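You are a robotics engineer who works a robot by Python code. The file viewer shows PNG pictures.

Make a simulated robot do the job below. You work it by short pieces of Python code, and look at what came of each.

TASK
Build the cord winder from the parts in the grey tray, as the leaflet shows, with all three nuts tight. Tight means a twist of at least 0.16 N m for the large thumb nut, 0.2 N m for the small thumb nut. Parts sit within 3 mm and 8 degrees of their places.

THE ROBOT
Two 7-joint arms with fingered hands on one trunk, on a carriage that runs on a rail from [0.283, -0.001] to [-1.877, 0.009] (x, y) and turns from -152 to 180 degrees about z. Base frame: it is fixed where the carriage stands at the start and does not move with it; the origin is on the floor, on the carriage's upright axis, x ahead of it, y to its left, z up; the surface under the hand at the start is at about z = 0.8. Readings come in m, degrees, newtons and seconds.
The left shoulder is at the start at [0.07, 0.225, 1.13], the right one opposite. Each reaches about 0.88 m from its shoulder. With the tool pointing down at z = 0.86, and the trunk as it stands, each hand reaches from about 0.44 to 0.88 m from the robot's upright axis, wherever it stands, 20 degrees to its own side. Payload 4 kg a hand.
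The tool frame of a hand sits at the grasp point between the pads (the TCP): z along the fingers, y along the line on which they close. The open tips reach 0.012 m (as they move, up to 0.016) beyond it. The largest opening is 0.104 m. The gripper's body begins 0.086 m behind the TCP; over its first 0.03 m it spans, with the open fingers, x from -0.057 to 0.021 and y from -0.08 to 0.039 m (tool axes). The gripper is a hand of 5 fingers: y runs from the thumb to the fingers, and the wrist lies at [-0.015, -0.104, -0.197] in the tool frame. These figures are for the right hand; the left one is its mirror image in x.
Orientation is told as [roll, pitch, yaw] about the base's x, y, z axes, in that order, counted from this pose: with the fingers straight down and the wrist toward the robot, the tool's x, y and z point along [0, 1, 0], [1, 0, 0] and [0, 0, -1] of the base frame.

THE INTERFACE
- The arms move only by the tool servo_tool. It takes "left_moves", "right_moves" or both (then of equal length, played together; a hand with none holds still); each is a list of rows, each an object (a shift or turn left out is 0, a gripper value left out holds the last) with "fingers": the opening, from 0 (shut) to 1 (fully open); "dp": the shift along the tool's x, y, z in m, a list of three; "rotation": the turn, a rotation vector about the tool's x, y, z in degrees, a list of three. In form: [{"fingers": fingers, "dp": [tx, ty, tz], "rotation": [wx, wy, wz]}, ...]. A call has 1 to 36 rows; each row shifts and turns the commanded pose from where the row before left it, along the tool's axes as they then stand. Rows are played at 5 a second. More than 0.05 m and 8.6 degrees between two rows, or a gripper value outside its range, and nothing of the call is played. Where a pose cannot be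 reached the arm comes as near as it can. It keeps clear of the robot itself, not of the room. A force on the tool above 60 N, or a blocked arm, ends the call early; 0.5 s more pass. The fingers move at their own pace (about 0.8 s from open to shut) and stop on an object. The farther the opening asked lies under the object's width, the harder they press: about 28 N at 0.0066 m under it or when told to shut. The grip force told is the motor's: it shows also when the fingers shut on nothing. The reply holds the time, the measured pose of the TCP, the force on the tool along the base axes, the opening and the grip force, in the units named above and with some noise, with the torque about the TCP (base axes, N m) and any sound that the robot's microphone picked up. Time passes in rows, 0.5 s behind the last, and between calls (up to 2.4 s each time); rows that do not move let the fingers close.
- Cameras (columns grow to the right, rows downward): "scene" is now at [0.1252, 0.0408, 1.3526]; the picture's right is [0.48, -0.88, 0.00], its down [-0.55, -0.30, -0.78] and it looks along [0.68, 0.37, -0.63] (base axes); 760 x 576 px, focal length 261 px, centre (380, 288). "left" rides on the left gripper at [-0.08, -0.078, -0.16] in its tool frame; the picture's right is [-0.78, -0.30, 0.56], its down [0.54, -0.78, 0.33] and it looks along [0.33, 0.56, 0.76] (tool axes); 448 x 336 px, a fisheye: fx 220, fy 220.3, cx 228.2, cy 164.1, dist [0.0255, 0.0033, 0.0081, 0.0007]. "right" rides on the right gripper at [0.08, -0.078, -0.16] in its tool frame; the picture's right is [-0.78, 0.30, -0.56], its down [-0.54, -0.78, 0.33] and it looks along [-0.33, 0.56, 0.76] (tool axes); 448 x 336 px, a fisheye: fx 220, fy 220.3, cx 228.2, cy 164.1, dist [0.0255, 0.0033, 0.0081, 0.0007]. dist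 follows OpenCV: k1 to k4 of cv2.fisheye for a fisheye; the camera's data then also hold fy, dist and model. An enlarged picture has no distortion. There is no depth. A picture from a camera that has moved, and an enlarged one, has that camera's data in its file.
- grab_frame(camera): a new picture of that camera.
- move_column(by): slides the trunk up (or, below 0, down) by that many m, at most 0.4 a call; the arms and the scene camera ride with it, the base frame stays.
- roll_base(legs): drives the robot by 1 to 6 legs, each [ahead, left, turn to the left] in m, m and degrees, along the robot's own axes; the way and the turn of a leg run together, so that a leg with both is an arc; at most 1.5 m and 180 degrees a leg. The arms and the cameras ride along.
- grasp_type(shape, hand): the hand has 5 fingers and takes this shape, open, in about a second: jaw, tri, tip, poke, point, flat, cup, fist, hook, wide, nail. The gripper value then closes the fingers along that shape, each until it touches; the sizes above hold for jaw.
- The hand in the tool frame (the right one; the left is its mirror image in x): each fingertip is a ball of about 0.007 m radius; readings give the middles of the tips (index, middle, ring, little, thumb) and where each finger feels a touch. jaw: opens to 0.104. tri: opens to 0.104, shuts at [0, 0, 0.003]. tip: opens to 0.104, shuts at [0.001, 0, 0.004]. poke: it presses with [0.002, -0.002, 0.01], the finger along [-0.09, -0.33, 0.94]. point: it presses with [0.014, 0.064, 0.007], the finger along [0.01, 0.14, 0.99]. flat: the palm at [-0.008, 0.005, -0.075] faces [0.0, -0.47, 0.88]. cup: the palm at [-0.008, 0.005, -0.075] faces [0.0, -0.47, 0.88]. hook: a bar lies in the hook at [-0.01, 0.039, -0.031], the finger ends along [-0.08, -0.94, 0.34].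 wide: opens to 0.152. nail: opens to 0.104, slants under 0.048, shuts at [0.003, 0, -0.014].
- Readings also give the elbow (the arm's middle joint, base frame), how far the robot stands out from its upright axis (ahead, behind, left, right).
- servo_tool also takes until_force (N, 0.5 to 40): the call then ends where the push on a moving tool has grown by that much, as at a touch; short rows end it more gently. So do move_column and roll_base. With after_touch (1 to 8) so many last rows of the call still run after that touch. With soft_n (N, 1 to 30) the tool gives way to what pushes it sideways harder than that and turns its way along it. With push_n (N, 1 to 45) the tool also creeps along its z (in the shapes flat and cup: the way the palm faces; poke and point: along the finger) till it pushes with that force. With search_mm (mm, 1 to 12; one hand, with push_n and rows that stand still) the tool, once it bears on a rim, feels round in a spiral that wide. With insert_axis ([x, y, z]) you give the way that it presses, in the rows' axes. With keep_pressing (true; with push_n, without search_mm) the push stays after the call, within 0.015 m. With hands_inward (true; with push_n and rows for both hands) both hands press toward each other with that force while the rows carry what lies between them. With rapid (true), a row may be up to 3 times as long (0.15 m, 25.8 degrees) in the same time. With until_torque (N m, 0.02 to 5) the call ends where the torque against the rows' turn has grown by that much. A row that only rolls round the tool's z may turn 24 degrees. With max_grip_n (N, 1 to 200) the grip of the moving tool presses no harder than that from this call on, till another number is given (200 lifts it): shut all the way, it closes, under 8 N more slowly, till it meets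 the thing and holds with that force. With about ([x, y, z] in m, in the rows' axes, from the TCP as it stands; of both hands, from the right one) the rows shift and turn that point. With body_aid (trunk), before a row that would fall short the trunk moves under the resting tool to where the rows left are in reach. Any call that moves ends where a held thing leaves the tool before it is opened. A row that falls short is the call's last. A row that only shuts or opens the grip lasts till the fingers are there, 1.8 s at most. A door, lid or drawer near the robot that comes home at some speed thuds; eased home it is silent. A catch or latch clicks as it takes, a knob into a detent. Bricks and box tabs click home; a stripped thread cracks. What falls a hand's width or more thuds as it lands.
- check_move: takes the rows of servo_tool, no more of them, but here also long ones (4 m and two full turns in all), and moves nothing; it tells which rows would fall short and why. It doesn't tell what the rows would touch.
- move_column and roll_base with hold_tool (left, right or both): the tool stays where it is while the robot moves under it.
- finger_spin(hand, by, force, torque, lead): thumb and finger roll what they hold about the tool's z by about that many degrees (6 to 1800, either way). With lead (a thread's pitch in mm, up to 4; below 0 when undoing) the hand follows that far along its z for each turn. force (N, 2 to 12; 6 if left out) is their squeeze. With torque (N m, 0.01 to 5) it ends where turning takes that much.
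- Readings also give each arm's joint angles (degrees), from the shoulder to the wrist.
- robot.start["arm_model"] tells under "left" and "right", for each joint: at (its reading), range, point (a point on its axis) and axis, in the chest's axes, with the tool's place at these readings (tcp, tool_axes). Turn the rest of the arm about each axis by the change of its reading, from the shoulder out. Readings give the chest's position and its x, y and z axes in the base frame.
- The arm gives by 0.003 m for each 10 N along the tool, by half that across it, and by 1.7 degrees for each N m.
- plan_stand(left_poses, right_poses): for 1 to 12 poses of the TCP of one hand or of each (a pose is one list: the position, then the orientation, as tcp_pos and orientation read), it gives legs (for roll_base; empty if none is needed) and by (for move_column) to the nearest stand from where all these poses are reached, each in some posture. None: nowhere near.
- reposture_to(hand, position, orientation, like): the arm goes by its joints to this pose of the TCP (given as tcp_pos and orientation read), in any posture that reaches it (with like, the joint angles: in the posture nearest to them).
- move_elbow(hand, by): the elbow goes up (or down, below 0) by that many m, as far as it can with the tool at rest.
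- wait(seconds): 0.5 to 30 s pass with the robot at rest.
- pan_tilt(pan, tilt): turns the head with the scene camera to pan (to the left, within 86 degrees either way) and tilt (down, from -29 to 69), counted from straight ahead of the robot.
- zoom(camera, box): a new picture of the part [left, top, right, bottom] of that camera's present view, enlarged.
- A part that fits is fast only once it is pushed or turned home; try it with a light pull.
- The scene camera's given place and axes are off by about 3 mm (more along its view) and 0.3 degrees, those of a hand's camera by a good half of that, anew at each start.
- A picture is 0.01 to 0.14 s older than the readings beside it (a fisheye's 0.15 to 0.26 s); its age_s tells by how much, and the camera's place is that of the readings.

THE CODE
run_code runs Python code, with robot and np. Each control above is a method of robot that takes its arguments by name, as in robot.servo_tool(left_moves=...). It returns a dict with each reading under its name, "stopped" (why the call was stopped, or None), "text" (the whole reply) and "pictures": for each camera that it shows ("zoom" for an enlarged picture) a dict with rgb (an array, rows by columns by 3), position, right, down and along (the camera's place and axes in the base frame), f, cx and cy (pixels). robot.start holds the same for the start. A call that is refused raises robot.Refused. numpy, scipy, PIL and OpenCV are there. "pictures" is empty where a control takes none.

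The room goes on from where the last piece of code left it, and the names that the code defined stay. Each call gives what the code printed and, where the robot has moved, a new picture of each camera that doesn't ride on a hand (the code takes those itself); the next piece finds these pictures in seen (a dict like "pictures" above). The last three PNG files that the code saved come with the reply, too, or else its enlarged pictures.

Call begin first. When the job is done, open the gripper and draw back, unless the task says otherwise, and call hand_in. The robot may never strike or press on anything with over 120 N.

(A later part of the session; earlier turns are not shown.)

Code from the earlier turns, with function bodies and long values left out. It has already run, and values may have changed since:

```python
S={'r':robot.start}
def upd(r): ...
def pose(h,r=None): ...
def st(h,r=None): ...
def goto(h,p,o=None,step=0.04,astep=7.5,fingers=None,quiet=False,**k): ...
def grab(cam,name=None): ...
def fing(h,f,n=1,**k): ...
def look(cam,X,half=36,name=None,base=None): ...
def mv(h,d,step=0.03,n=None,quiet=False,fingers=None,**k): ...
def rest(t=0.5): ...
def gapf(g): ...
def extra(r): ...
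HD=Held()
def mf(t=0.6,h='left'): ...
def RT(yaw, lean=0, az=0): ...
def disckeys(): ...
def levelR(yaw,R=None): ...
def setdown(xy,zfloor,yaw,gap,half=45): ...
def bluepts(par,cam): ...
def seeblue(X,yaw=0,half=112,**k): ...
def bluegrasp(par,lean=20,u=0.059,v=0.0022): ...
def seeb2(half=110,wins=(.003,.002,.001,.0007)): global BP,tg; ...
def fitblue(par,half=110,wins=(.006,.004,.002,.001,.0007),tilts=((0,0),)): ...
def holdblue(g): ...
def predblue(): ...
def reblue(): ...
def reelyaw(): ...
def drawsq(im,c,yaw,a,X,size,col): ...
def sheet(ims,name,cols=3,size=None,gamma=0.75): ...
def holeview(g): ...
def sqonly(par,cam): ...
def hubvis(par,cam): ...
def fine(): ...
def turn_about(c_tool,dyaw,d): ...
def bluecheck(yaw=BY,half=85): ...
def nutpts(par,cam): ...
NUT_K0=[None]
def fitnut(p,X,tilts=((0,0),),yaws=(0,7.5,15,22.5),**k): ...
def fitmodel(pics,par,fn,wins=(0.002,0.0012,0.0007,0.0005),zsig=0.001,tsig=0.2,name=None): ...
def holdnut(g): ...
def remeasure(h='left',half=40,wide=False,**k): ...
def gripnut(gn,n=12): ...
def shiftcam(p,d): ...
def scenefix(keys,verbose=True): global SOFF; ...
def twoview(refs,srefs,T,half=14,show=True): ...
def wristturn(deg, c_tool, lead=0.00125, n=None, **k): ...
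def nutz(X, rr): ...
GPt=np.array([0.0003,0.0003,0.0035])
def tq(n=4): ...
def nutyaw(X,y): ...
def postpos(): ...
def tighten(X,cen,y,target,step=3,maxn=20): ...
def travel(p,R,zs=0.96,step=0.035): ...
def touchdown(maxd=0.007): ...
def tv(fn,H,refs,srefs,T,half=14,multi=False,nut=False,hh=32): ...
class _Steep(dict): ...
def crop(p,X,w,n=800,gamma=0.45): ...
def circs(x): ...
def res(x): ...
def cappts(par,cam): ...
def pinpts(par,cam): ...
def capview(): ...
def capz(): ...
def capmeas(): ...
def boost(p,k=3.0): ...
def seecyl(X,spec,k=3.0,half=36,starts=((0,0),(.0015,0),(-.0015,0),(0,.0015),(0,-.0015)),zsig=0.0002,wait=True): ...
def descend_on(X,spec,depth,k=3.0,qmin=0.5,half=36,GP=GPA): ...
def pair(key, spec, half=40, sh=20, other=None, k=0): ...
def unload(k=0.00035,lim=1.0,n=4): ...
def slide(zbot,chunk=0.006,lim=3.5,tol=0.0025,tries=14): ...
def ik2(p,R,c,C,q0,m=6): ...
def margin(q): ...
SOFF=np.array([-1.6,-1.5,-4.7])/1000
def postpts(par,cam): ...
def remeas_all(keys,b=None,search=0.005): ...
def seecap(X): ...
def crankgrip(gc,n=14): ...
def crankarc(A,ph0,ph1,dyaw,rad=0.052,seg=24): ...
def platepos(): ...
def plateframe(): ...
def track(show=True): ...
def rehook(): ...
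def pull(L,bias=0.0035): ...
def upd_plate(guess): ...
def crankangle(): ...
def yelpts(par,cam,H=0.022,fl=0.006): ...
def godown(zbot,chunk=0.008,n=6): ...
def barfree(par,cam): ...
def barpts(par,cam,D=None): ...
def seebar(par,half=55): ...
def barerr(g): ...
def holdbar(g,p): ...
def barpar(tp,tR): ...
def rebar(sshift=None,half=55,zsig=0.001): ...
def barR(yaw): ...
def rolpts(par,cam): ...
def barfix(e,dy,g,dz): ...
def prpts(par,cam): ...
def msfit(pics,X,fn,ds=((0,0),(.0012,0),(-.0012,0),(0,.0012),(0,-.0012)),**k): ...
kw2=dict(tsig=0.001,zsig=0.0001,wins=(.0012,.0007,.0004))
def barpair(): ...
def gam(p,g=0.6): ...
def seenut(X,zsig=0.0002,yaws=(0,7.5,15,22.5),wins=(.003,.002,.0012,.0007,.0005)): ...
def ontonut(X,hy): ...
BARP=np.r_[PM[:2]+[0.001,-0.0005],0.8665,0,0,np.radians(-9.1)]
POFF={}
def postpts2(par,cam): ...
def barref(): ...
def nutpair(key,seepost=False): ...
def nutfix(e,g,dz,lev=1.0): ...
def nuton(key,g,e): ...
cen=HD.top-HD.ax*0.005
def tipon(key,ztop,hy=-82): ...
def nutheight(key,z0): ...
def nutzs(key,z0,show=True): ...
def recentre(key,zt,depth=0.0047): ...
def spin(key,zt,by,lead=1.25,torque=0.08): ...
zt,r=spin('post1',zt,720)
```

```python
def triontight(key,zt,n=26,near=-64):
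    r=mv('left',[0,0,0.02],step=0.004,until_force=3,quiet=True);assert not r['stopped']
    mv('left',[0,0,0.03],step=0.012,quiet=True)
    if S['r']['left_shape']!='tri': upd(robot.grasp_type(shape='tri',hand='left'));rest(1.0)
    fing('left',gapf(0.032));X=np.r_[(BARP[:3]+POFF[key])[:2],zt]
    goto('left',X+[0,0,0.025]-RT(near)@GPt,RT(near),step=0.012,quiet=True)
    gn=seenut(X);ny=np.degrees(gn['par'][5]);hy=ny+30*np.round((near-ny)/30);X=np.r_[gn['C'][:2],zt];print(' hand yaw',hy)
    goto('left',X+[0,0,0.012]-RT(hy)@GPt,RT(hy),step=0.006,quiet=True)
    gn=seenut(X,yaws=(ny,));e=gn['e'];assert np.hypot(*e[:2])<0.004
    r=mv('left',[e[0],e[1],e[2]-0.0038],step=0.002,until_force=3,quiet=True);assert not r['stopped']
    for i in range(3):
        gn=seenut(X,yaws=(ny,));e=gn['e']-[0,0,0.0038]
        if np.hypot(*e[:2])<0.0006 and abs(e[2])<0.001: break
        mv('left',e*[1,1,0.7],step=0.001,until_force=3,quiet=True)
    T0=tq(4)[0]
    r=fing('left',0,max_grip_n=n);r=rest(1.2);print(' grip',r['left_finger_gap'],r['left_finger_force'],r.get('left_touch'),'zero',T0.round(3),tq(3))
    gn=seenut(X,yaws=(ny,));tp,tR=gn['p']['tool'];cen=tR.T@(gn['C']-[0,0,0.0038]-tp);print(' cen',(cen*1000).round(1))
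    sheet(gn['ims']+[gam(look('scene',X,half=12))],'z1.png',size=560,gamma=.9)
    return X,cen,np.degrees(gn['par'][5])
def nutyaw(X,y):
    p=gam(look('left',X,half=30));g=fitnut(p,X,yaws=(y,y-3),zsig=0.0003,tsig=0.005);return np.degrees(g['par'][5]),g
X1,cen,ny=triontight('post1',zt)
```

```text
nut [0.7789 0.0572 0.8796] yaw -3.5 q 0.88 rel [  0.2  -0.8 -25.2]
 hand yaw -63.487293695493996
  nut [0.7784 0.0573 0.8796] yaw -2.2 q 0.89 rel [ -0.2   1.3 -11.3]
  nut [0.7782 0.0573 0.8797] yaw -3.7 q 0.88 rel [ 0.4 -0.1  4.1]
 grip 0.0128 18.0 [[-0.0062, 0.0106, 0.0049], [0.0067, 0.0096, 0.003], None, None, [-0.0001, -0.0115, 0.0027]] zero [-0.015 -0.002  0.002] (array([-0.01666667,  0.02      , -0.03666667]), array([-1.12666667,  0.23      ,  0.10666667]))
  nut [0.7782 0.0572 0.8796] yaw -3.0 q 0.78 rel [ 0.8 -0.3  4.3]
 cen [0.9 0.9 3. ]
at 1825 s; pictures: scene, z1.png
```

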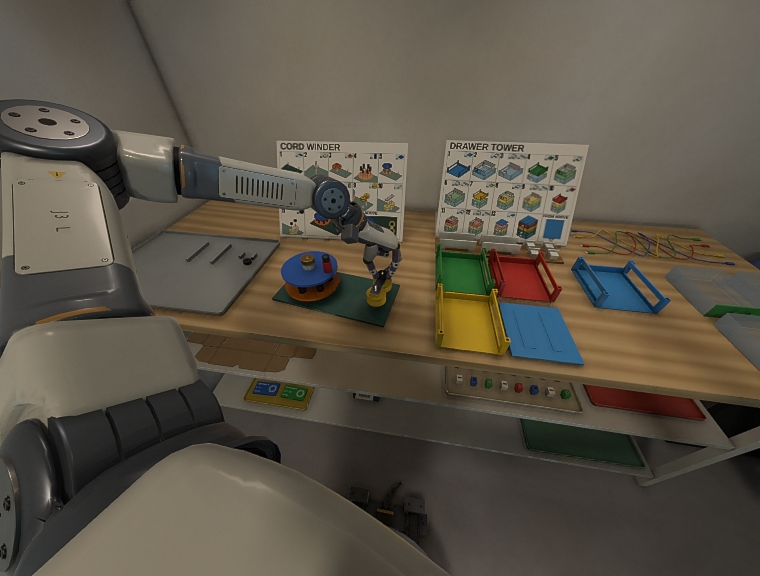

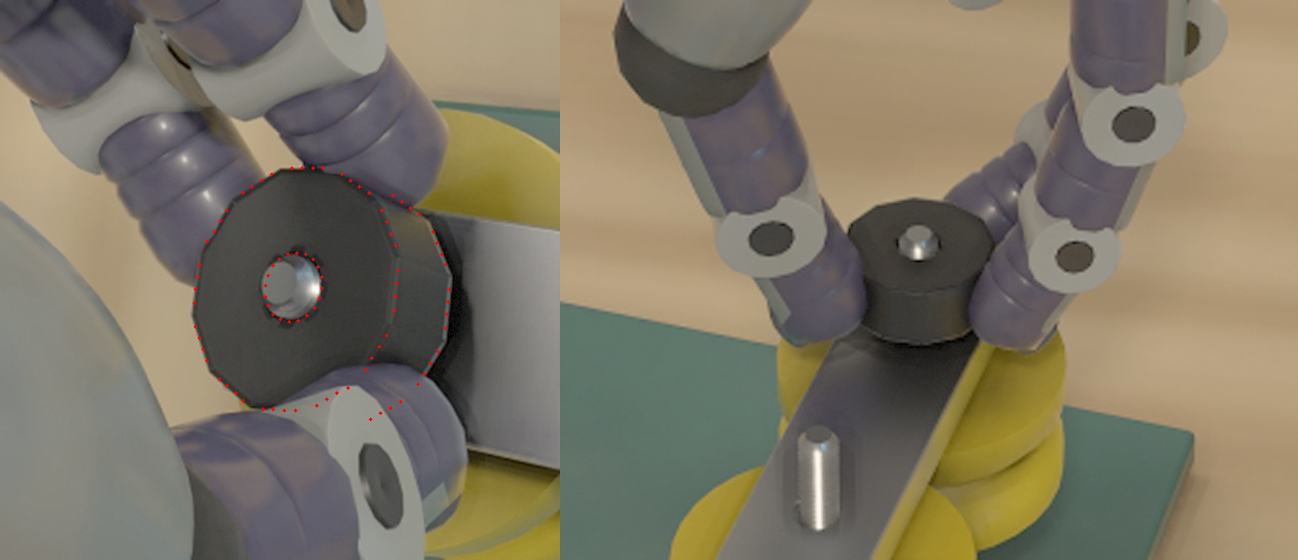

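```python
ny,g=tighten(X1,cen,ny,0.265,step=3,maxn=12);print(tq(6),S['r']['left_joint angles'],S['r'].get('left_touch'));sheet(g['ims']+[gam(look('scene',X1,half=12))],'z1.png',size=560,gamma=.9)
```

```text
hand -66.7 nut -0.5 0.76 Tz -0.027 F [-1.1  1.1  0. ] grip 25.3 []
 hand -69.3 nut -9.1 0.62 Tz 0.07 F [-5.8 -2.1 -0. ] grip 26.5 []
 hand -72.6 nut -11.9 0.72 Tz 0.04 F [-10.7  -1.2   0.2] grip 25.9 []
 hand -75.9 nut -17.8 0.72 Tz -0.11 F [-9.6 -1.3 -0.1] grip 25.6 []
 hand -78.8 nut -19.1 0.73 Tz -0.023 F [-5.6  2.3  0.1] grip 25.9 []
 hand -81.4 nut -20.2 0.7 Tz 0.06 F [-5.   2.2  0. ] grip 26.1 []
 hand -84.6 nut -22.8 0.75 Tz 0.1 F [-4.  -0.3 -0.1] grip 25.6 []
 hand -87.2 nut -25.3 0.68 Tz 0.107 F [-2.6  1.6  0. ] grip 26.0 []
 hand -90.4 nut -28.2 0.72 Tz 0.12 F [-4.   2.1  0.1] grip 26.3 []
 hand -93.4 nut -29.3 0.65 Tz 0.13 F [-0.9  0.  -0.2] grip 26.1 []
 hand -96.4 nut -33.4 0.67 Tz 0.133 F [-1.8  2.6 -0.1] grip 25.9 []
 hand -99.2 nut -35.7 0.61 Tz 0.163 F [-0.1  3.  -0.2] grip 25.8 []
(array([-0.02      ,  0.01833333,  0.15666667]), array([1.12333333, 0.97333333, 0.04      ])) [-56.0, 117.7, 46.5, 93.9, 138.5, -56.4, -64.7] [[-0.0038, 0.0034, 0.003], [0.0099, 0.0122, 0.0029], None, None, [0.0031, -0.0088, 0.0027]]
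at 1860 s; pictures: scene, z1.png
```

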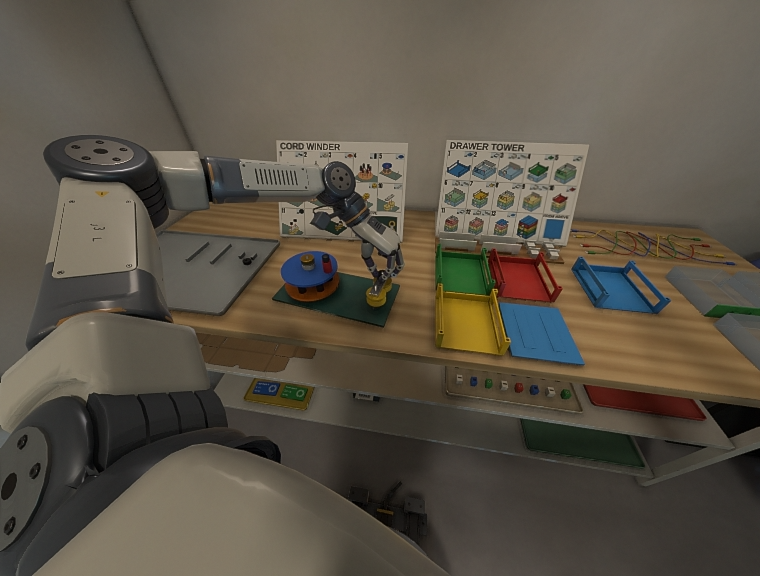

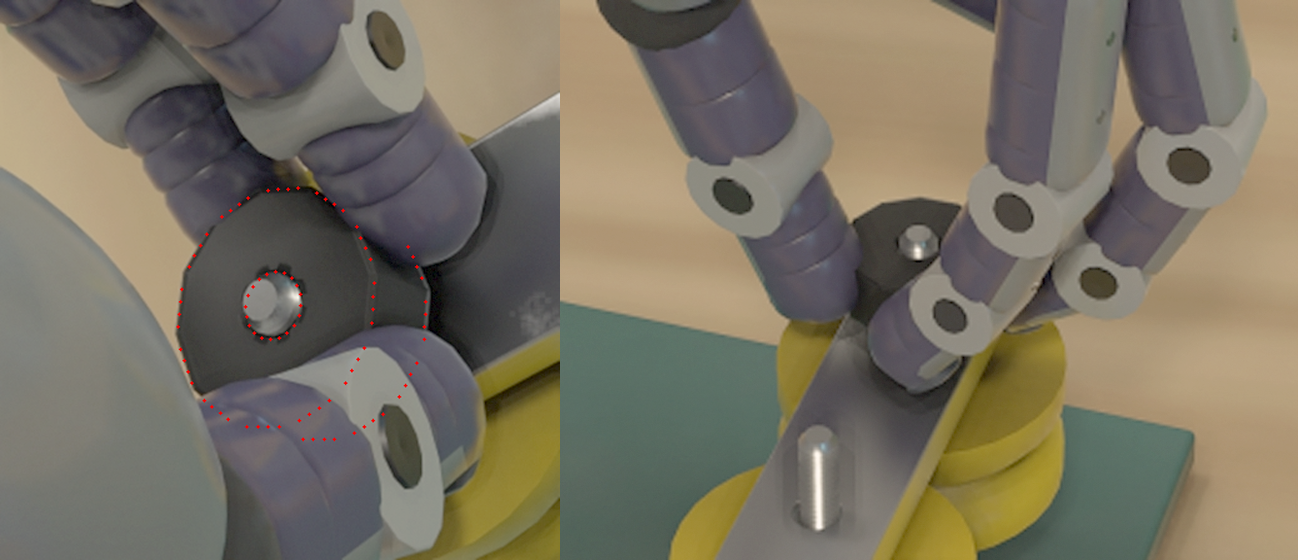

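```python
r=fing('left',gapf(0.033));print(mf(),S['r'].get('left_touch'))
X1,cen,ny=triontight('post1',zt,n=18,near=-62)
ny,g=tighten(X1,cen,ny,0.265,step=3,maxn=8);print(tq(6),S['r']['left_joint angles'],S['r'].get('left_touch'));sheet(g['ims']+[gam(look('scene',X1,half=12))],'z1.png',size=560,gamma=.9)
```

```text
[-0.11  0.02 -0.34] None
  nut [0.78   0.0565 0.8796] yaw 22.8 q 0.89 rel [ -1.7   0.2 -24.3]
 hand yaw -67.22119366171057
  nut [0.779  0.0573 0.8796] yaw 23.0 q 0.88 rel [ -2.   -1.  -11.1]
  nut [0.7783 0.0567 0.8797] yaw 22.6 q 0.93 rel [ 1.5 -0.4  3.2]
  nut [0.7783 0.057  0.8797] yaw 22.2 q 0.88 rel [-0.6  0.4  4. ]
  nut [0.7797 0.0575 0.8797] yaw 23.0 q 0.73 rel [ 0.8 -0.7  2.7]
 grip 0.017 14.2 [[-0.0058, 0.0103, 0.0043], [0.0063, 0.0084, 0.0032], None, None, [-0.0009, -0.0113, 0.0022]] zero [ 0.002 -0.005  0.02 ] (array([-0.00666667, -0.00666667, -0.03666667]), array([-0.55333333,  0.09      ,  0.20666667]))
  nut [0.7788 0.0569 0.8797] yaw 22.3 q 0.82 rel [-0.3  0.1  4. ]
 cen [0.1 0.1 3.3]
 hand -69.9 nut 22.9 0.82 Tz 0.01 F [-0.2  1.9 -0.2] grip 17.9 []
 hand -72.8 nut 22.5 0.76 Tz 0.03 F [0.5 1.2 0.1] grip 17.7 []
 hand -75.8 nut 22.2 0.73 Tz 0.087 F [2.  3.2 0.4] grip 17.9 []
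 hand -78.7 nut 23.0 0.77 Tz 0.14 F [2.5 0.6 0.4] grip 18.5 []
 hand -81.6 nut 21.9 0.76 Tz 0.137 F [-0.   0.2 -0. ] grip 18.3 []
 hand -84.5 nut 17.6 0.78 Tz 0.157 F [-0.2 -0.2 -0.1] grip 18.2 []
 hand -87.7 nut 14.6 0.78 Tz 0.153 F [-0.2 -0.2  0.1] grip 17.6 []
 hand -91.0 nut 11.3 0.76 Tz 0.17 F [2.1 0.  0.1] grip 17.9 []
(array([-0.00666667, -0.01833333,  0.16833333]), array([2.54333333, 0.12      , 0.10166667])) [-54.8, 117.0, 45.5, 95.6, 134.7, -51.4, -55.5] [[-0.0063, 0.0098, 0.0036], [0.0061, 0.009, 0.0034], None, None, [0.0001, -0.0114, 0.0023]]
at 1904 s; pictures: scene, z1.png
```

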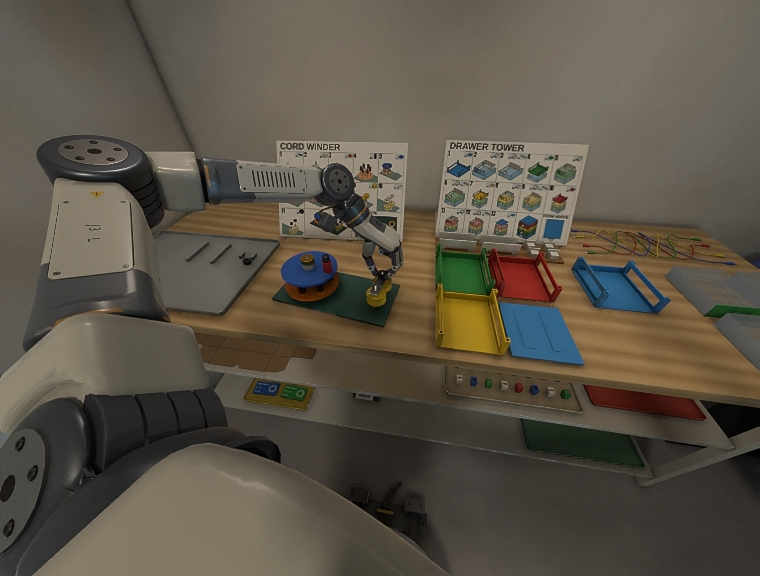

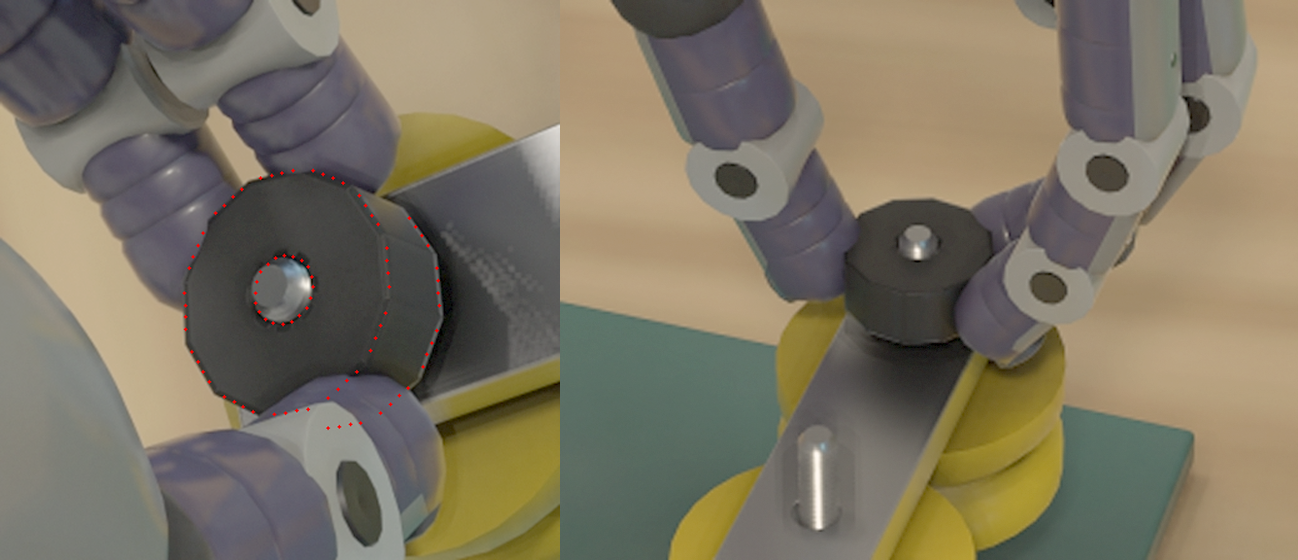

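```python
ny,g=tighten(X1,cen,ny,0.255,step=3,maxn=4);print(tq(6))
r=fing('left',gapf(0.033));print(mf(),S['r'].get('left_touch'))
X1,cen,ny=triontight('post1',zt,n=19,near=-52)
r=wristturn(9,cen,n=4,lead=0.0015)
ny,g=tighten(X1,cen,ny,0.26,step=3,maxn=11);print(tq(6),S['r']['left_joint angles'],S['r'].get('left_touch'));sheet(g['ims']+[gam(look('scene',X1,half=12))],'z1.png',size=560,gamma=.9)
```

```text
hand -93.5 nut 9.8 0.76 Tz 0.187 F [-0.1  0.  -0.1] grip 18.0 []
 hand -96.6 nut 7.4 0.82 Tz 0.173 F [2.6 0.1 0.2] grip 18.2 []
 hand -99.4 nut 5.1 0.76 Tz 0.177 F [0.2 0.1 0.1] grip 17.6 []
 hand -102.7 nut 4.3 0.77 Tz 0.173 F [-1.   0.2 -0.1] grip 17.7 []
(array([-0.03      , -0.00333333,  0.19666667]), array([-0.01666667, -0.36333333, -0.00166667]))
[0.2  0.03 0.04] None
  nut [0.7797 0.0566 0.8796] yaw 5.3 q 0.72 rel [ -0.6   0.7 -27.6]
 hand yaw -54.684136447733756
  nut [0.7799 0.0571 0.8796] yaw 4.7 q 0.81 rel [ -0.6   0.6 -10.9]
  nut [0.779  0.056  0.8797] yaw 4.8 q 0.75 rel [-0.1 -0.7  2.7]
  nut [0.7788 0.0575 0.8796] yaw 3.9 q 0.86 rel [-0.9  0.3  4.5]
  nut [0.7792 0.0572 0.8797] yaw 4.7 q 0.73 rel [ 1.  -0.5  3.7]
 grip 0.0159 13.0 [[-0.0067, 0.0076, 0.0039], [0.0073, 0.0106, 0.0046], None, None, [0.0015, -0.0111, 0.0031]] zero [-0.012 -0.01   0.008] (array([-0.01666667, -0.00666667, -0.00333333]), array([-0.21666667, -1.01      , -0.04      ]))
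  nut [0.7786 0.057  0.8796] yaw 2.2 q 0.78 rel [0.7 0.7 3.8]
 cen [1.3 0.2 3.5]
 hand -66.3 nut 4.1 0.74 Tz 0.097 F [-3.  -1.   0.2] grip 19.3 []
 hand -69.3 nut 3.5 0.78 Tz 0.203 F [-1.5 -0.7  0. ] grip 18.7 []
 hand -72.2 nut 1.7 0.76 Tz 0.213 F [-2.8 -0.4  0.1] grip 18.8 []
 hand -75.3 nut -3.5 0.76 Tz 0.203 F [-1.3 -0.3 -0.1] grip 19.2 []
 hand -78.1 nut -5.3 0.72 Tz 0.193 F [-3.   0.2  0.1] grip 18.9 []
 hand -81.4 nut -5.2 0.76 Tz 0.197 F [-3.8 -0.6  0.1] grip 19.1 []
 hand -84.1 nut -6.1 0.69 Tz 0.223 F [-3.4  0.2 -0.2] grip 18.3 []
 hand -87.2 nut -8.3 0.69 Tz 0.23 F [-1.7 -0.7  0.1] grip 18.7 []
 hand -90.1 nut -9.6 0.73 Tz 0.253 F [-2.   0.6  0.1] grip 19.5 []
 hand -93.1 nut -10.7 0.67 Tz 0.26 F [-4.1  3.3  0. ] grip 19.2 []
(array([0.015, 0.01 , 0.245]), array([-3.86666667,  3.19666667,  0.015     ])) [-55.9, 116.7, 46.7, 95.7, 135.1, -52.7, -57.6] [[-0.0033, 0.0073, 0.0032], [0.0078, 0.0097, 0.003], None, None, [0.0018, -0.0117, 0.0025]]
at 1967 s; pictures: scene, z1.png
```

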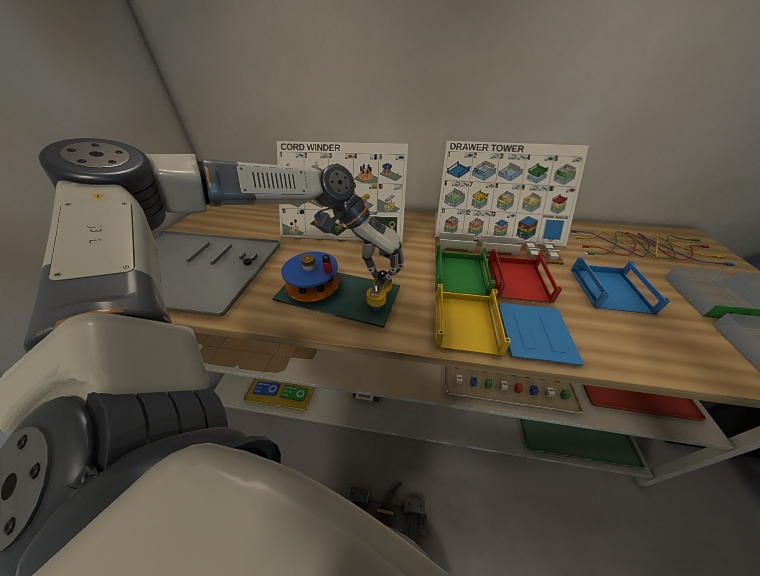

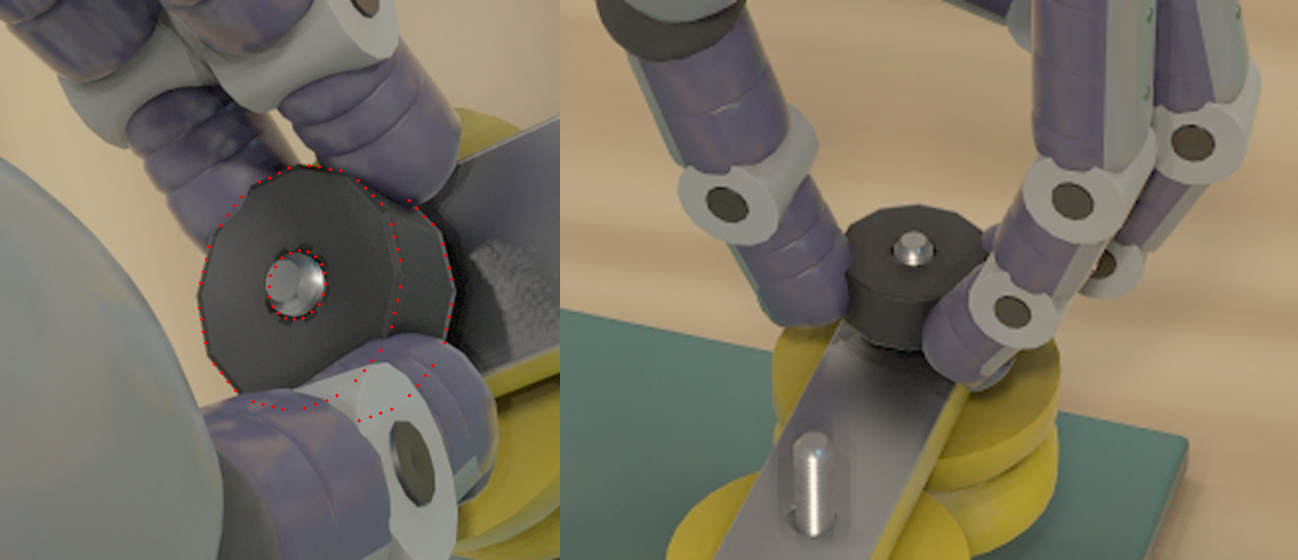

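```python
r=fing('left',gapf(0.033));print(mf(),S['r'].get('left_touch'))
X1,cen,ny=triontight('post1',zt,n=21,near=-60);ny0=ny
def tighten2(X,cen,y,target,step=2.5,maxn=14,maxturn=25,ymin=-104):
    y0=y
    for i in range(maxn):
        r=wristturn(step,cen,n=2,lead=0.0015);T,F=tq(3)
        if np.hypot(*F[:2])>1.8: mv('left',np.r_[np.clip(F[:2]*0.00025,-.001,.001),0],quiet=True);T,F=tq(4)
        y,g=nutyaw(X,y);snd=[f'{k}={v}' for k,v in extra(r).items() if 'touch' not in k and 'mean' not in k]
        print(' hand',S['r']['left_orientation'][2],'nut',round(y,1),round(g['q'],2),'Tz',T[2].round(3),'F',F.round(1),'gap',S['r']['left_finger_gap'],snd)
        if T[2]>=target or snd or y0-y>maxturn or S['r']['left_orientation'][2]<ymin: break
    return y,g
r=wristturn(10,cen,n=4,lead=0.0015)
ny,g=tighten2(X1,cen,ny,0.285);print(tq(8),S['r'].get('left_touch'));sheet(g['ims']+[gam(look('scene',X1,half=12))],'z1.png',size=560,gamma=.9)
```

```text
[ 0.18 -0.17  0.02] None
  nut [0.7788 0.0561 0.8796] yaw -10.0 q 0.86 rel [  3.   -0.1 -23. ]
 hand yaw -69.95341586187165
  nut [0.7791 0.0565 0.8796] yaw -9.2 q 0.88 rel [ -0.6   0.6 -12.5]
  nut [0.7786 0.057  0.8797] yaw -9.8 q 0.86 rel [-1.7 -0.4  3.7]
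  nut [0.7786 0.057  0.8797] yaw -9.0 q 0.82 rel [ 0.8 -0.1  3.3]
  nut [0.7787 0.057  0.8797] yaw -9.2 q 0.81 rel [ 0.9 -0.1  3.3]
 grip 0.0171 14.7 [[-0.0058, 0.0101, 0.0025], [0.0061, 0.0108, 0.0044], None, None, [0.0, -0.0108, 0.0025]] zero [ 0.012 -0.012 -0.008] (array([-0.01333333, -0.03      ,  0.01333333]), array([-0.81666667,  0.96666667,  0.21666667]))
  nut [0.78   0.0567 0.8797] yaw -9.3 q 0.76 rel [ 0.5 -0.8  3.7]
 cen [0.5 1.2 3.6]
 hand -82.1 nut -9.4 0.76 Tz 0.198 F [-0.6  0.7  0.3] gap 0.0145 []
 hand -84.5 nut -13.5 0.76 Tz 0.205 F [-1.8  0.9  0.1] gap 0.0158 []
 hand -87.2 nut -16.0 0.72 Tz 0.085 F [ 3.9 -8.3  1.6] gap 0.001 []
 hand -89.6 nut -14.0 0.84 Tz 0.085 F [ 1.  -8.9  1.8] gap 0.0005 []
 hand -92.4 nut -13.9 0.81 Tz 0.065 F [ 0.9 -7.9  1.2] gap 0.0002 []
 hand -95.0 nut -15.3 0.86 Tz 0.058 F [ 0.5 -8.5  0.5] gap 0.0001 []
 hand -97.6 nut -14.3 0.82 Tz 0.04 F [-1.1 -8.   0.9] gap 0.0002 []
 hand -99.6 nut -13.9 0.77 Tz 0.048 F [ 0.3 -8.9  0.4] gap 0.0002 []
 hand -102.2 nut -14.6 0.77 Tz 0.065 F [-0.3 -8.  -0.7] gap 0.0001 []
 hand -104.9 nut -14.0 0.8 Tz 0.05 F [-1.3 -7.1 -0.8] gap 0.0001 []
(array([-0.01875,  0.00875,  0.05625]), array([-1.3275 , -7.13   , -0.79625])) [[-0.0061, 0.0001, 0.0021], None, None, None, None]
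at 2042 s; pictures: scene, z1.png
```

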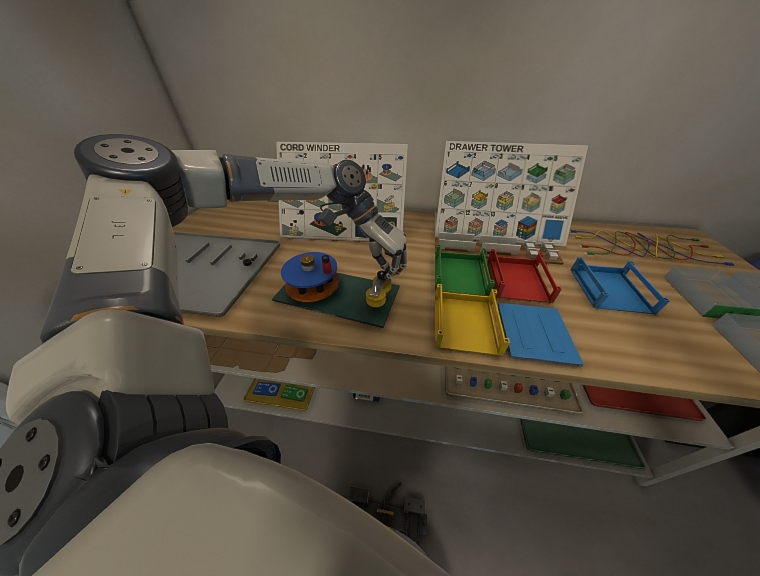

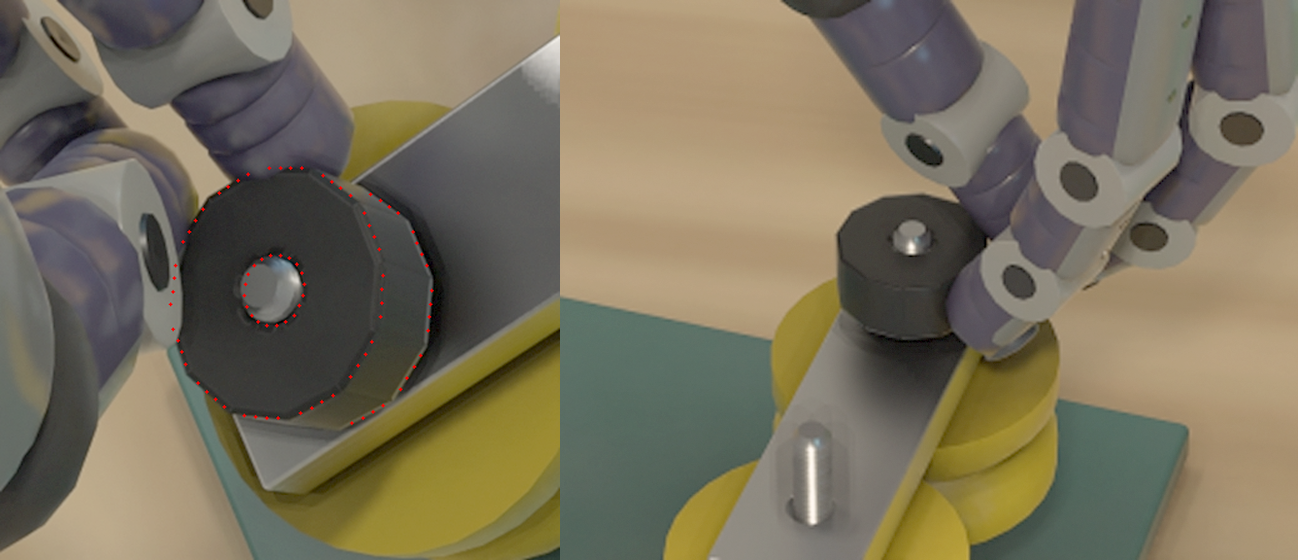

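```python
import inspect
print(st('left'));r=S['r'];print(r['left_fingertips'],r.get('left_touch'),r['left_elbow'])
tp,tR=pose('left');tips=np.array(r['left_fingertips']);print((tp+tips@tR.T).round(4))
X=np.r_[(BARP[:3]+POFF['post1'])[:2],0.8796];print(X)
sheet([gam(look('left',X,half=36)),gam(look('scene',X,half=20))],'z1.png',size=700,gamma=.9)
```

```text
left t=2042.0 p=[0.7784, 0.0461, 0.8796] o=[-0.1, 0.2, -104.9] F=[-1.5, -6.9, 0.0] T=[-0.01, 0.02, 0.05] gap=0.0001 ff=21.1 stop=None
[[-0.0081, 0.0043, 0.0028], [0.0151, 0.0085, 0.0061], [0.0254, -0.0037, -0.0663], [0.0371, -0.005, -0.0709], [0.0084, 0.004, -0.0031]] [[-0.0061, 0.0001, 0.0021], None, None, None, None] [0.5961, 0.3599, 1.1459]
[[0.7695 0.044  0.8768]
 [0.7908 0.034  0.8734]
 [0.8039 0.0429 0.9459]
 [0.8156 0.0411 0.9505]
 [0.7855 0.0401 0.8827]]
[0.77887049 0.05714901 0.8796    ]
at 2042 s; pictures: z1.png
```

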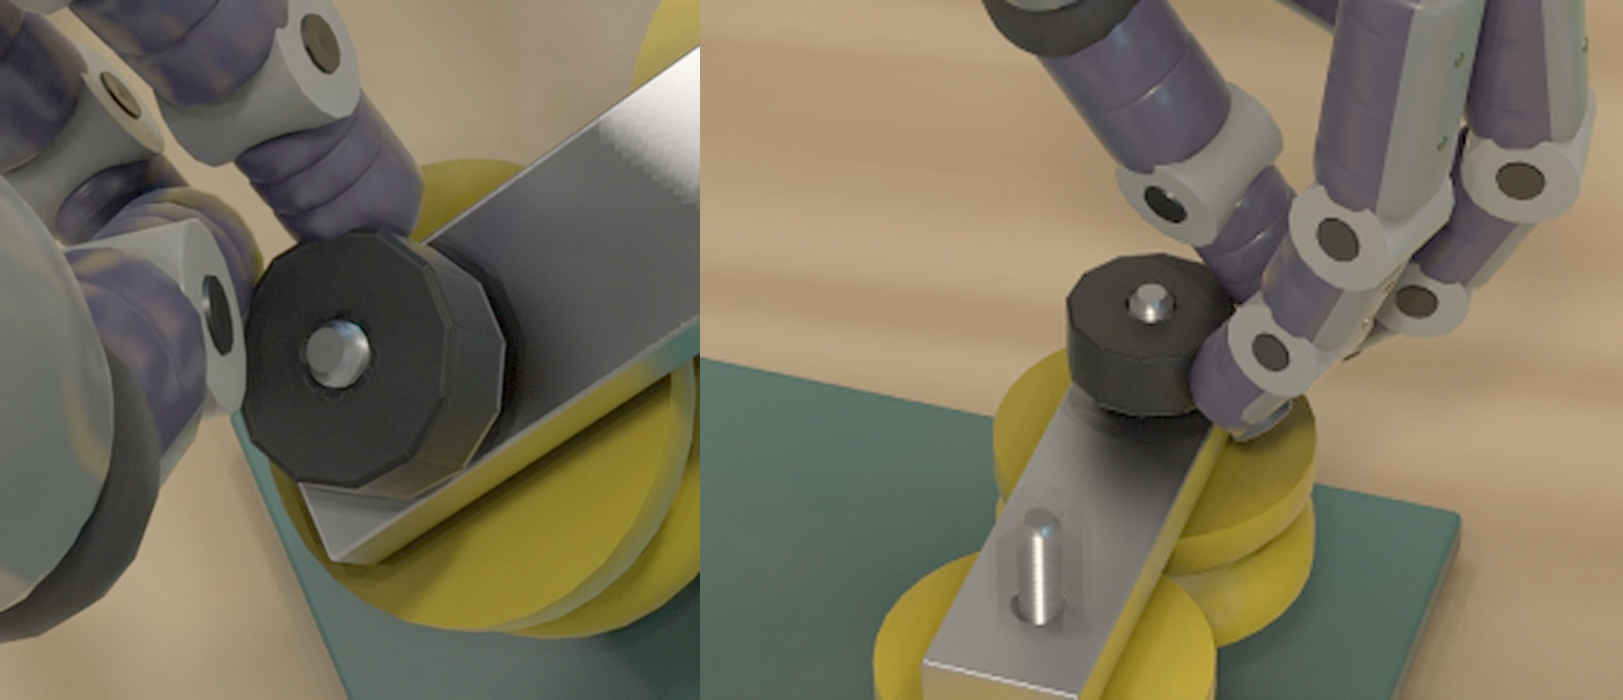

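```python
r=mv('left',[0,-0.004,0.001],step=0.001);print(mf(),S['r'].get('left_touch'))
F=mf()
if np.linalg.norm(F)>2:
    r=mv('left',[0,-0.003,0.001],step=0.001);F=mf();print(F,S['r'].get('left_touch'))
assert np.linalg.norm(F)<2
r=mv('left',[0,0,0.025],step=0.004,until_force=3);assert not r['stopped']
mv('left',[0,0.012,0.025],step=0.012)
fing('left',gapf(0.034));print(st('left'))
zt=nutzs('post1',0.8796)
```

```text
left t=2043.4 p=[0.7793, 0.0448, 0.8786] o=[-0.1, 0.3, -104.9] F=[-1.2, -5.1, -2.1] T=[-0.1, 0.03, 0.06] gap=0.0 ff=21.3 stop=stopped in row 5 (left hand): the held thing left the tool; the commanded pose is now the measured one
[-2.07 -5.07 -2.66] [[-0.0067, -0.0018, 0.0023], None, None, None, None]
left t=2045.5 p=[0.7787, 0.0408, 0.8795] o=[-0.1, 0.3, -104.9] F=[-2.2, -3.1, -1.9] T=[-0.03, -0.01, 0.05] gap=0.0 ff=21.0 stop=None
[-2.77 -3.46 -1.86] [[-0.0067, -0.0041, 0.002], None, None, None, None]
Traceback (most recent call last):
  File "code223", line 6, in <module>
    assert np.linalg.norm(F)<2
           ^^^^^^^^^^^^^^^^^^^
AssertionError
at 2046 s; pictures: scene
```

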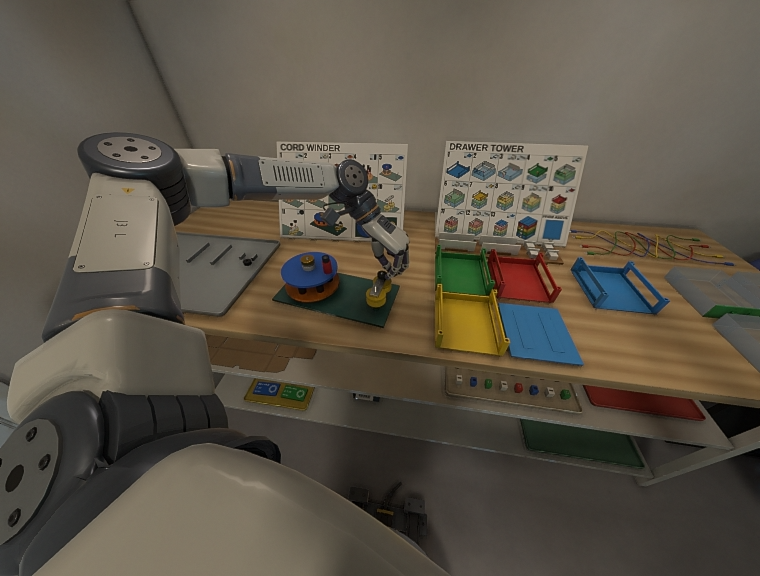

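```python
r=S['r'];print(r['left_fingertips'],r.get('left_touch'))
tp,tR=pose('left');tips=np.array(r['left_fingertips']);print((tp+tips@tR.T).round(4))
sheet([gam(look('left',X,half=36)),gam(look('scene',X,half=20))],'z1.png',size=700,gamma=.9)
```

```text
[[-0.0067, 0.0014, 0.0016], [0.0141, 0.008, 0.0048], [0.0254, -0.0037, -0.0663], [0.0371, -0.005, -0.0709], [0.0084, 0.004, -0.0031]] [[-0.0067, -0.0041, 0.002], None, None, None, None]
[[0.772  0.0411 0.8781]
 [0.7904 0.0294 0.8748]
 [0.8043 0.0374 0.946 ]
 [0.816  0.0356 0.9506]
 [0.7859 0.0347 0.8828]]
at 2046 s; pictures: z1.png
```

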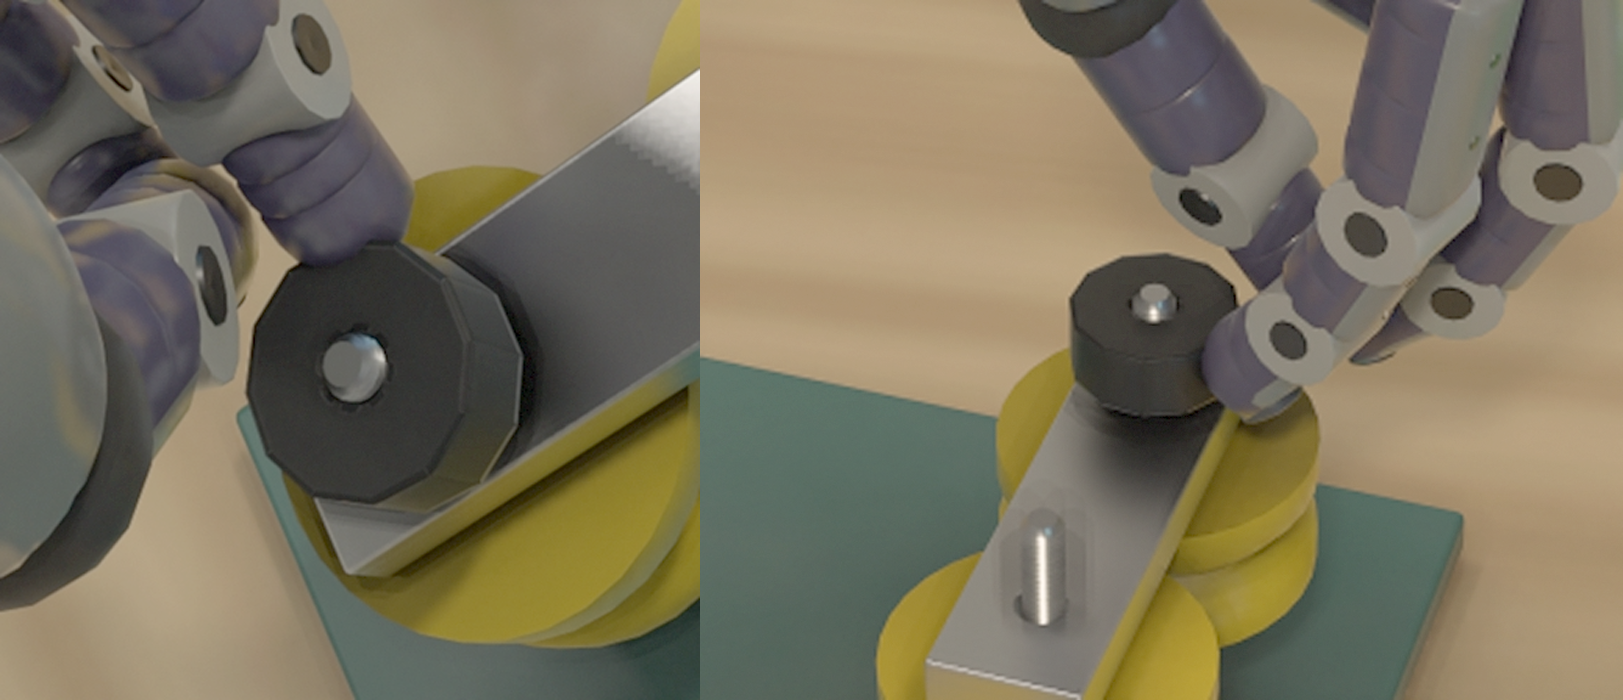

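```python
for i in range(3):
    r=mv('left',[-0.001,-0.003,0.0005],step=0.001,quiet=True);F=mf();print(F,S['r'].get('left_touch'),S['r']['left_fingertips'][0])
    if np.linalg.norm(F)<1: break
assert np.linalg.norm(F)<2
r=mv('left',[0,0,0.025],step=0.004,until_force=3);assert not r['stopped']
mv('left',[0,0.016,0.025],step=0.012)
fing('left',gapf(0.034));print(st('left'))
zt=nutzs('post1',0.8796)
```

```text
[-1.67 -1.67 -0.83] [[-0.0055, -0.0085, -0.0002], None, None, None, None] [-0.0055, -0.0022, -0.0003]
[-0.48 -1.08  0.07] [[-0.0047, -0.0092, 0.0003], None, None, None, None] [-0.0057, -0.0043, -0.0012]
[ 0.09 -0.12 -0.12] None [-0.0047, -0.0068, -0.0016]
left t=2053.4 p=[0.7761, 0.0337, 0.9076] o=[-0.2, 0.4, -104.8] F=[0.0, 0.1, 0.0] T=[0.03, -0.01, 0.01] gap=0.0003 ff=20.7 stop=None
left t=2054.4 p=[0.7767, 0.0483, 0.9317] o=[0.0, 0.2, -104.9] F=[-0.1, -0.5, 0.2] T=[0.0, 0.02, 0.0] gap=0.0003 ff=20.7 stop=None
left t=2055.6 p=[0.7767, 0.0482, 0.9317] o=[-0.2, 0.4, -104.9] F=[0.3, 0.0, 0.5] T=[-0.01, 0.0, -0.02] gap=0.0327 ff=0.1 stop=None
 nut top over bar 12.71 side 0.4 yaw 14.3 q 0.89 bar q 0.82 [ 1.3  0.3 -0. ]
at 2056 s; pictures: scene, z1.png
```

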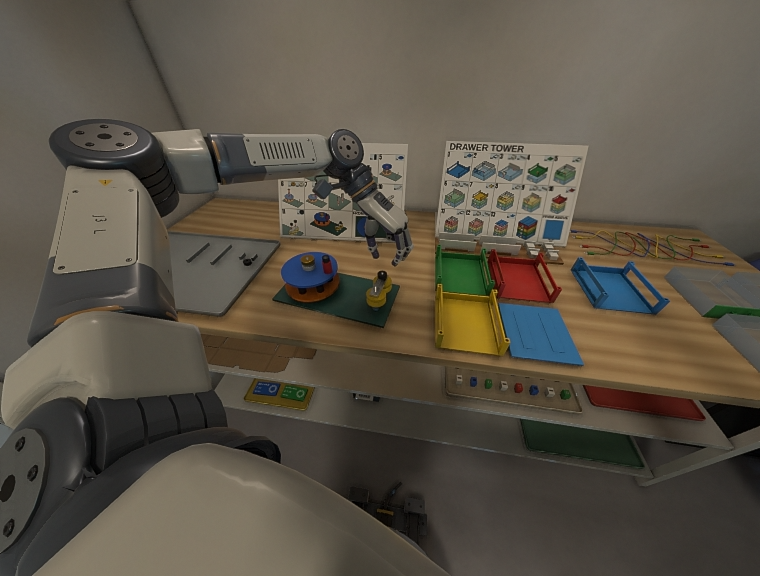

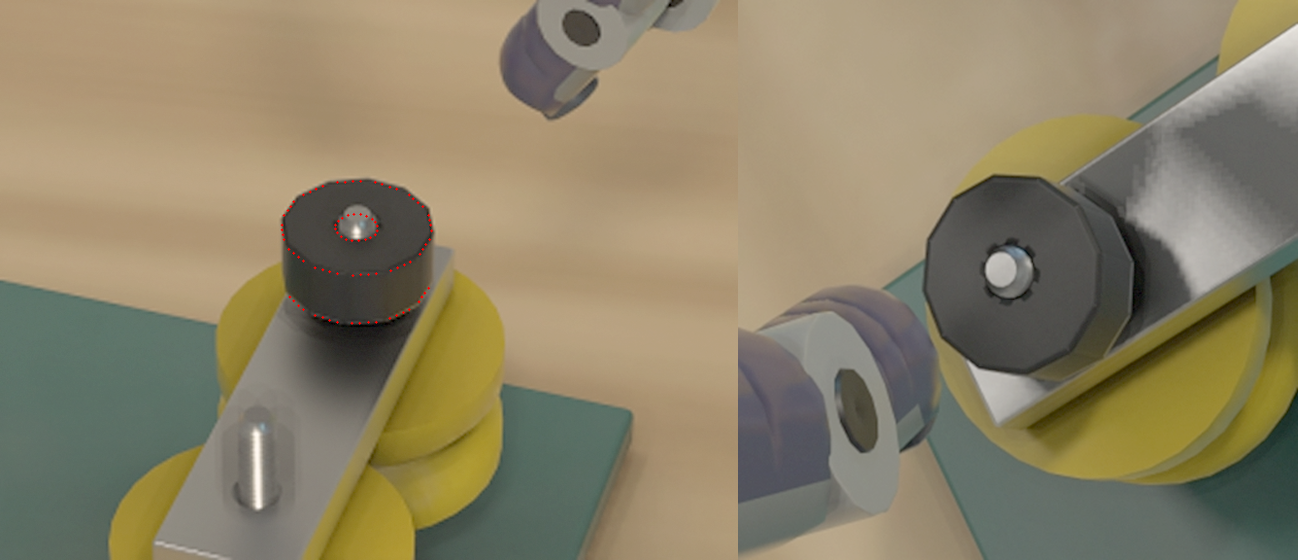

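```python
def tipon2(key,ztop,near=-76,depth=0.0047):
    # hand must already be clear above
    if S['r']['left_shape']!='tip': upd(robot.grasp_type(shape='tip',hand='left'));rest(1.0)
    fing('left',gapf(0.033));r=rest(0.6);t=np.array(r['left_fingertips']);print(' tips',t[0],t[4]);mid=(t[0]+t[4])/2
    X=np.r_[(BARP[:3]+POFF[key])[:2],ztop];goto('left',X+[0,0,0.025]-RT(near)@mid,RT(near),step=0.012,quiet=True)
    gn=seenut(X);ny=np.degrees(gn['par'][5]);hy=ny+30*np.round((near-ny)/30);X=np.r_[gn['C'][:2],ztop];print(' hy',hy)
    goto('left',X+[0,0,0.012]-RT(hy)@mid,RT(hy),step=0.006,quiet=True)
    gn=seenut(X,yaws=(ny,));tp,tR=gn['p']['tool'];e=gn['C']-(tp+tR@mid);assert np.hypot(*e[:2])<0.004
    r=mv('left',[e[0],e[1],e[2]-depth],step=0.003,until_force=3,quiet=True);assert not r['stopped']
    for i in range(3):
        gn=seenut(X,yaws=(ny,));tp,tR=gn['p']['tool'];e=gn['C']-(tp+tR@mid)-[0,0,depth];print('  centre err',(e*1000).round(1))
        if np.hypot(*e[:2])<0.0006 and abs(e[2])<0.001: break
        mv('left',e*[1,1,.7],step=0.001,until_force=3,quiet=True)
    sheet(gn['ims']+[gam(look('scene',X,half=12))],'z1.png',size=560,gamma=.9)
    return X,gn
X1,gn=tipon2('post1',0.8794);print(st('left'),S['r']['left_elbow'])
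```

```text
tips [-0.0003  0.0226  0.0042] [ 0.0001 -0.0245  0.0024]
  nut [0.7789 0.0559 0.8794] yaw 15.3 q 0.85 rel [ -0.2  -0.1 -25. ]
 hy -74.68850218751811
  nut [0.7794 0.0579 0.8794] yaw 15.7 q 0.92 rel [ -0.9   2.  -12.1]
  nut [0.778  0.0566 0.8795] yaw 16.0 q 0.85 rel [-0.5  1.6  5.7]
  centre err [0.2 0.5 0.8]
left t=2065.4 p=[0.7775, 0.056, 0.8768] o=[0.2, 0.4, -74.6] F=[-0.1, -0.3, 0.0] T=[-0.02, -0.03, -0.01] gap=0.033 ff=0.1 stop=None [0.565, 0.3925, 1.158]
at 2065 s; pictures: scene, z1.png
```

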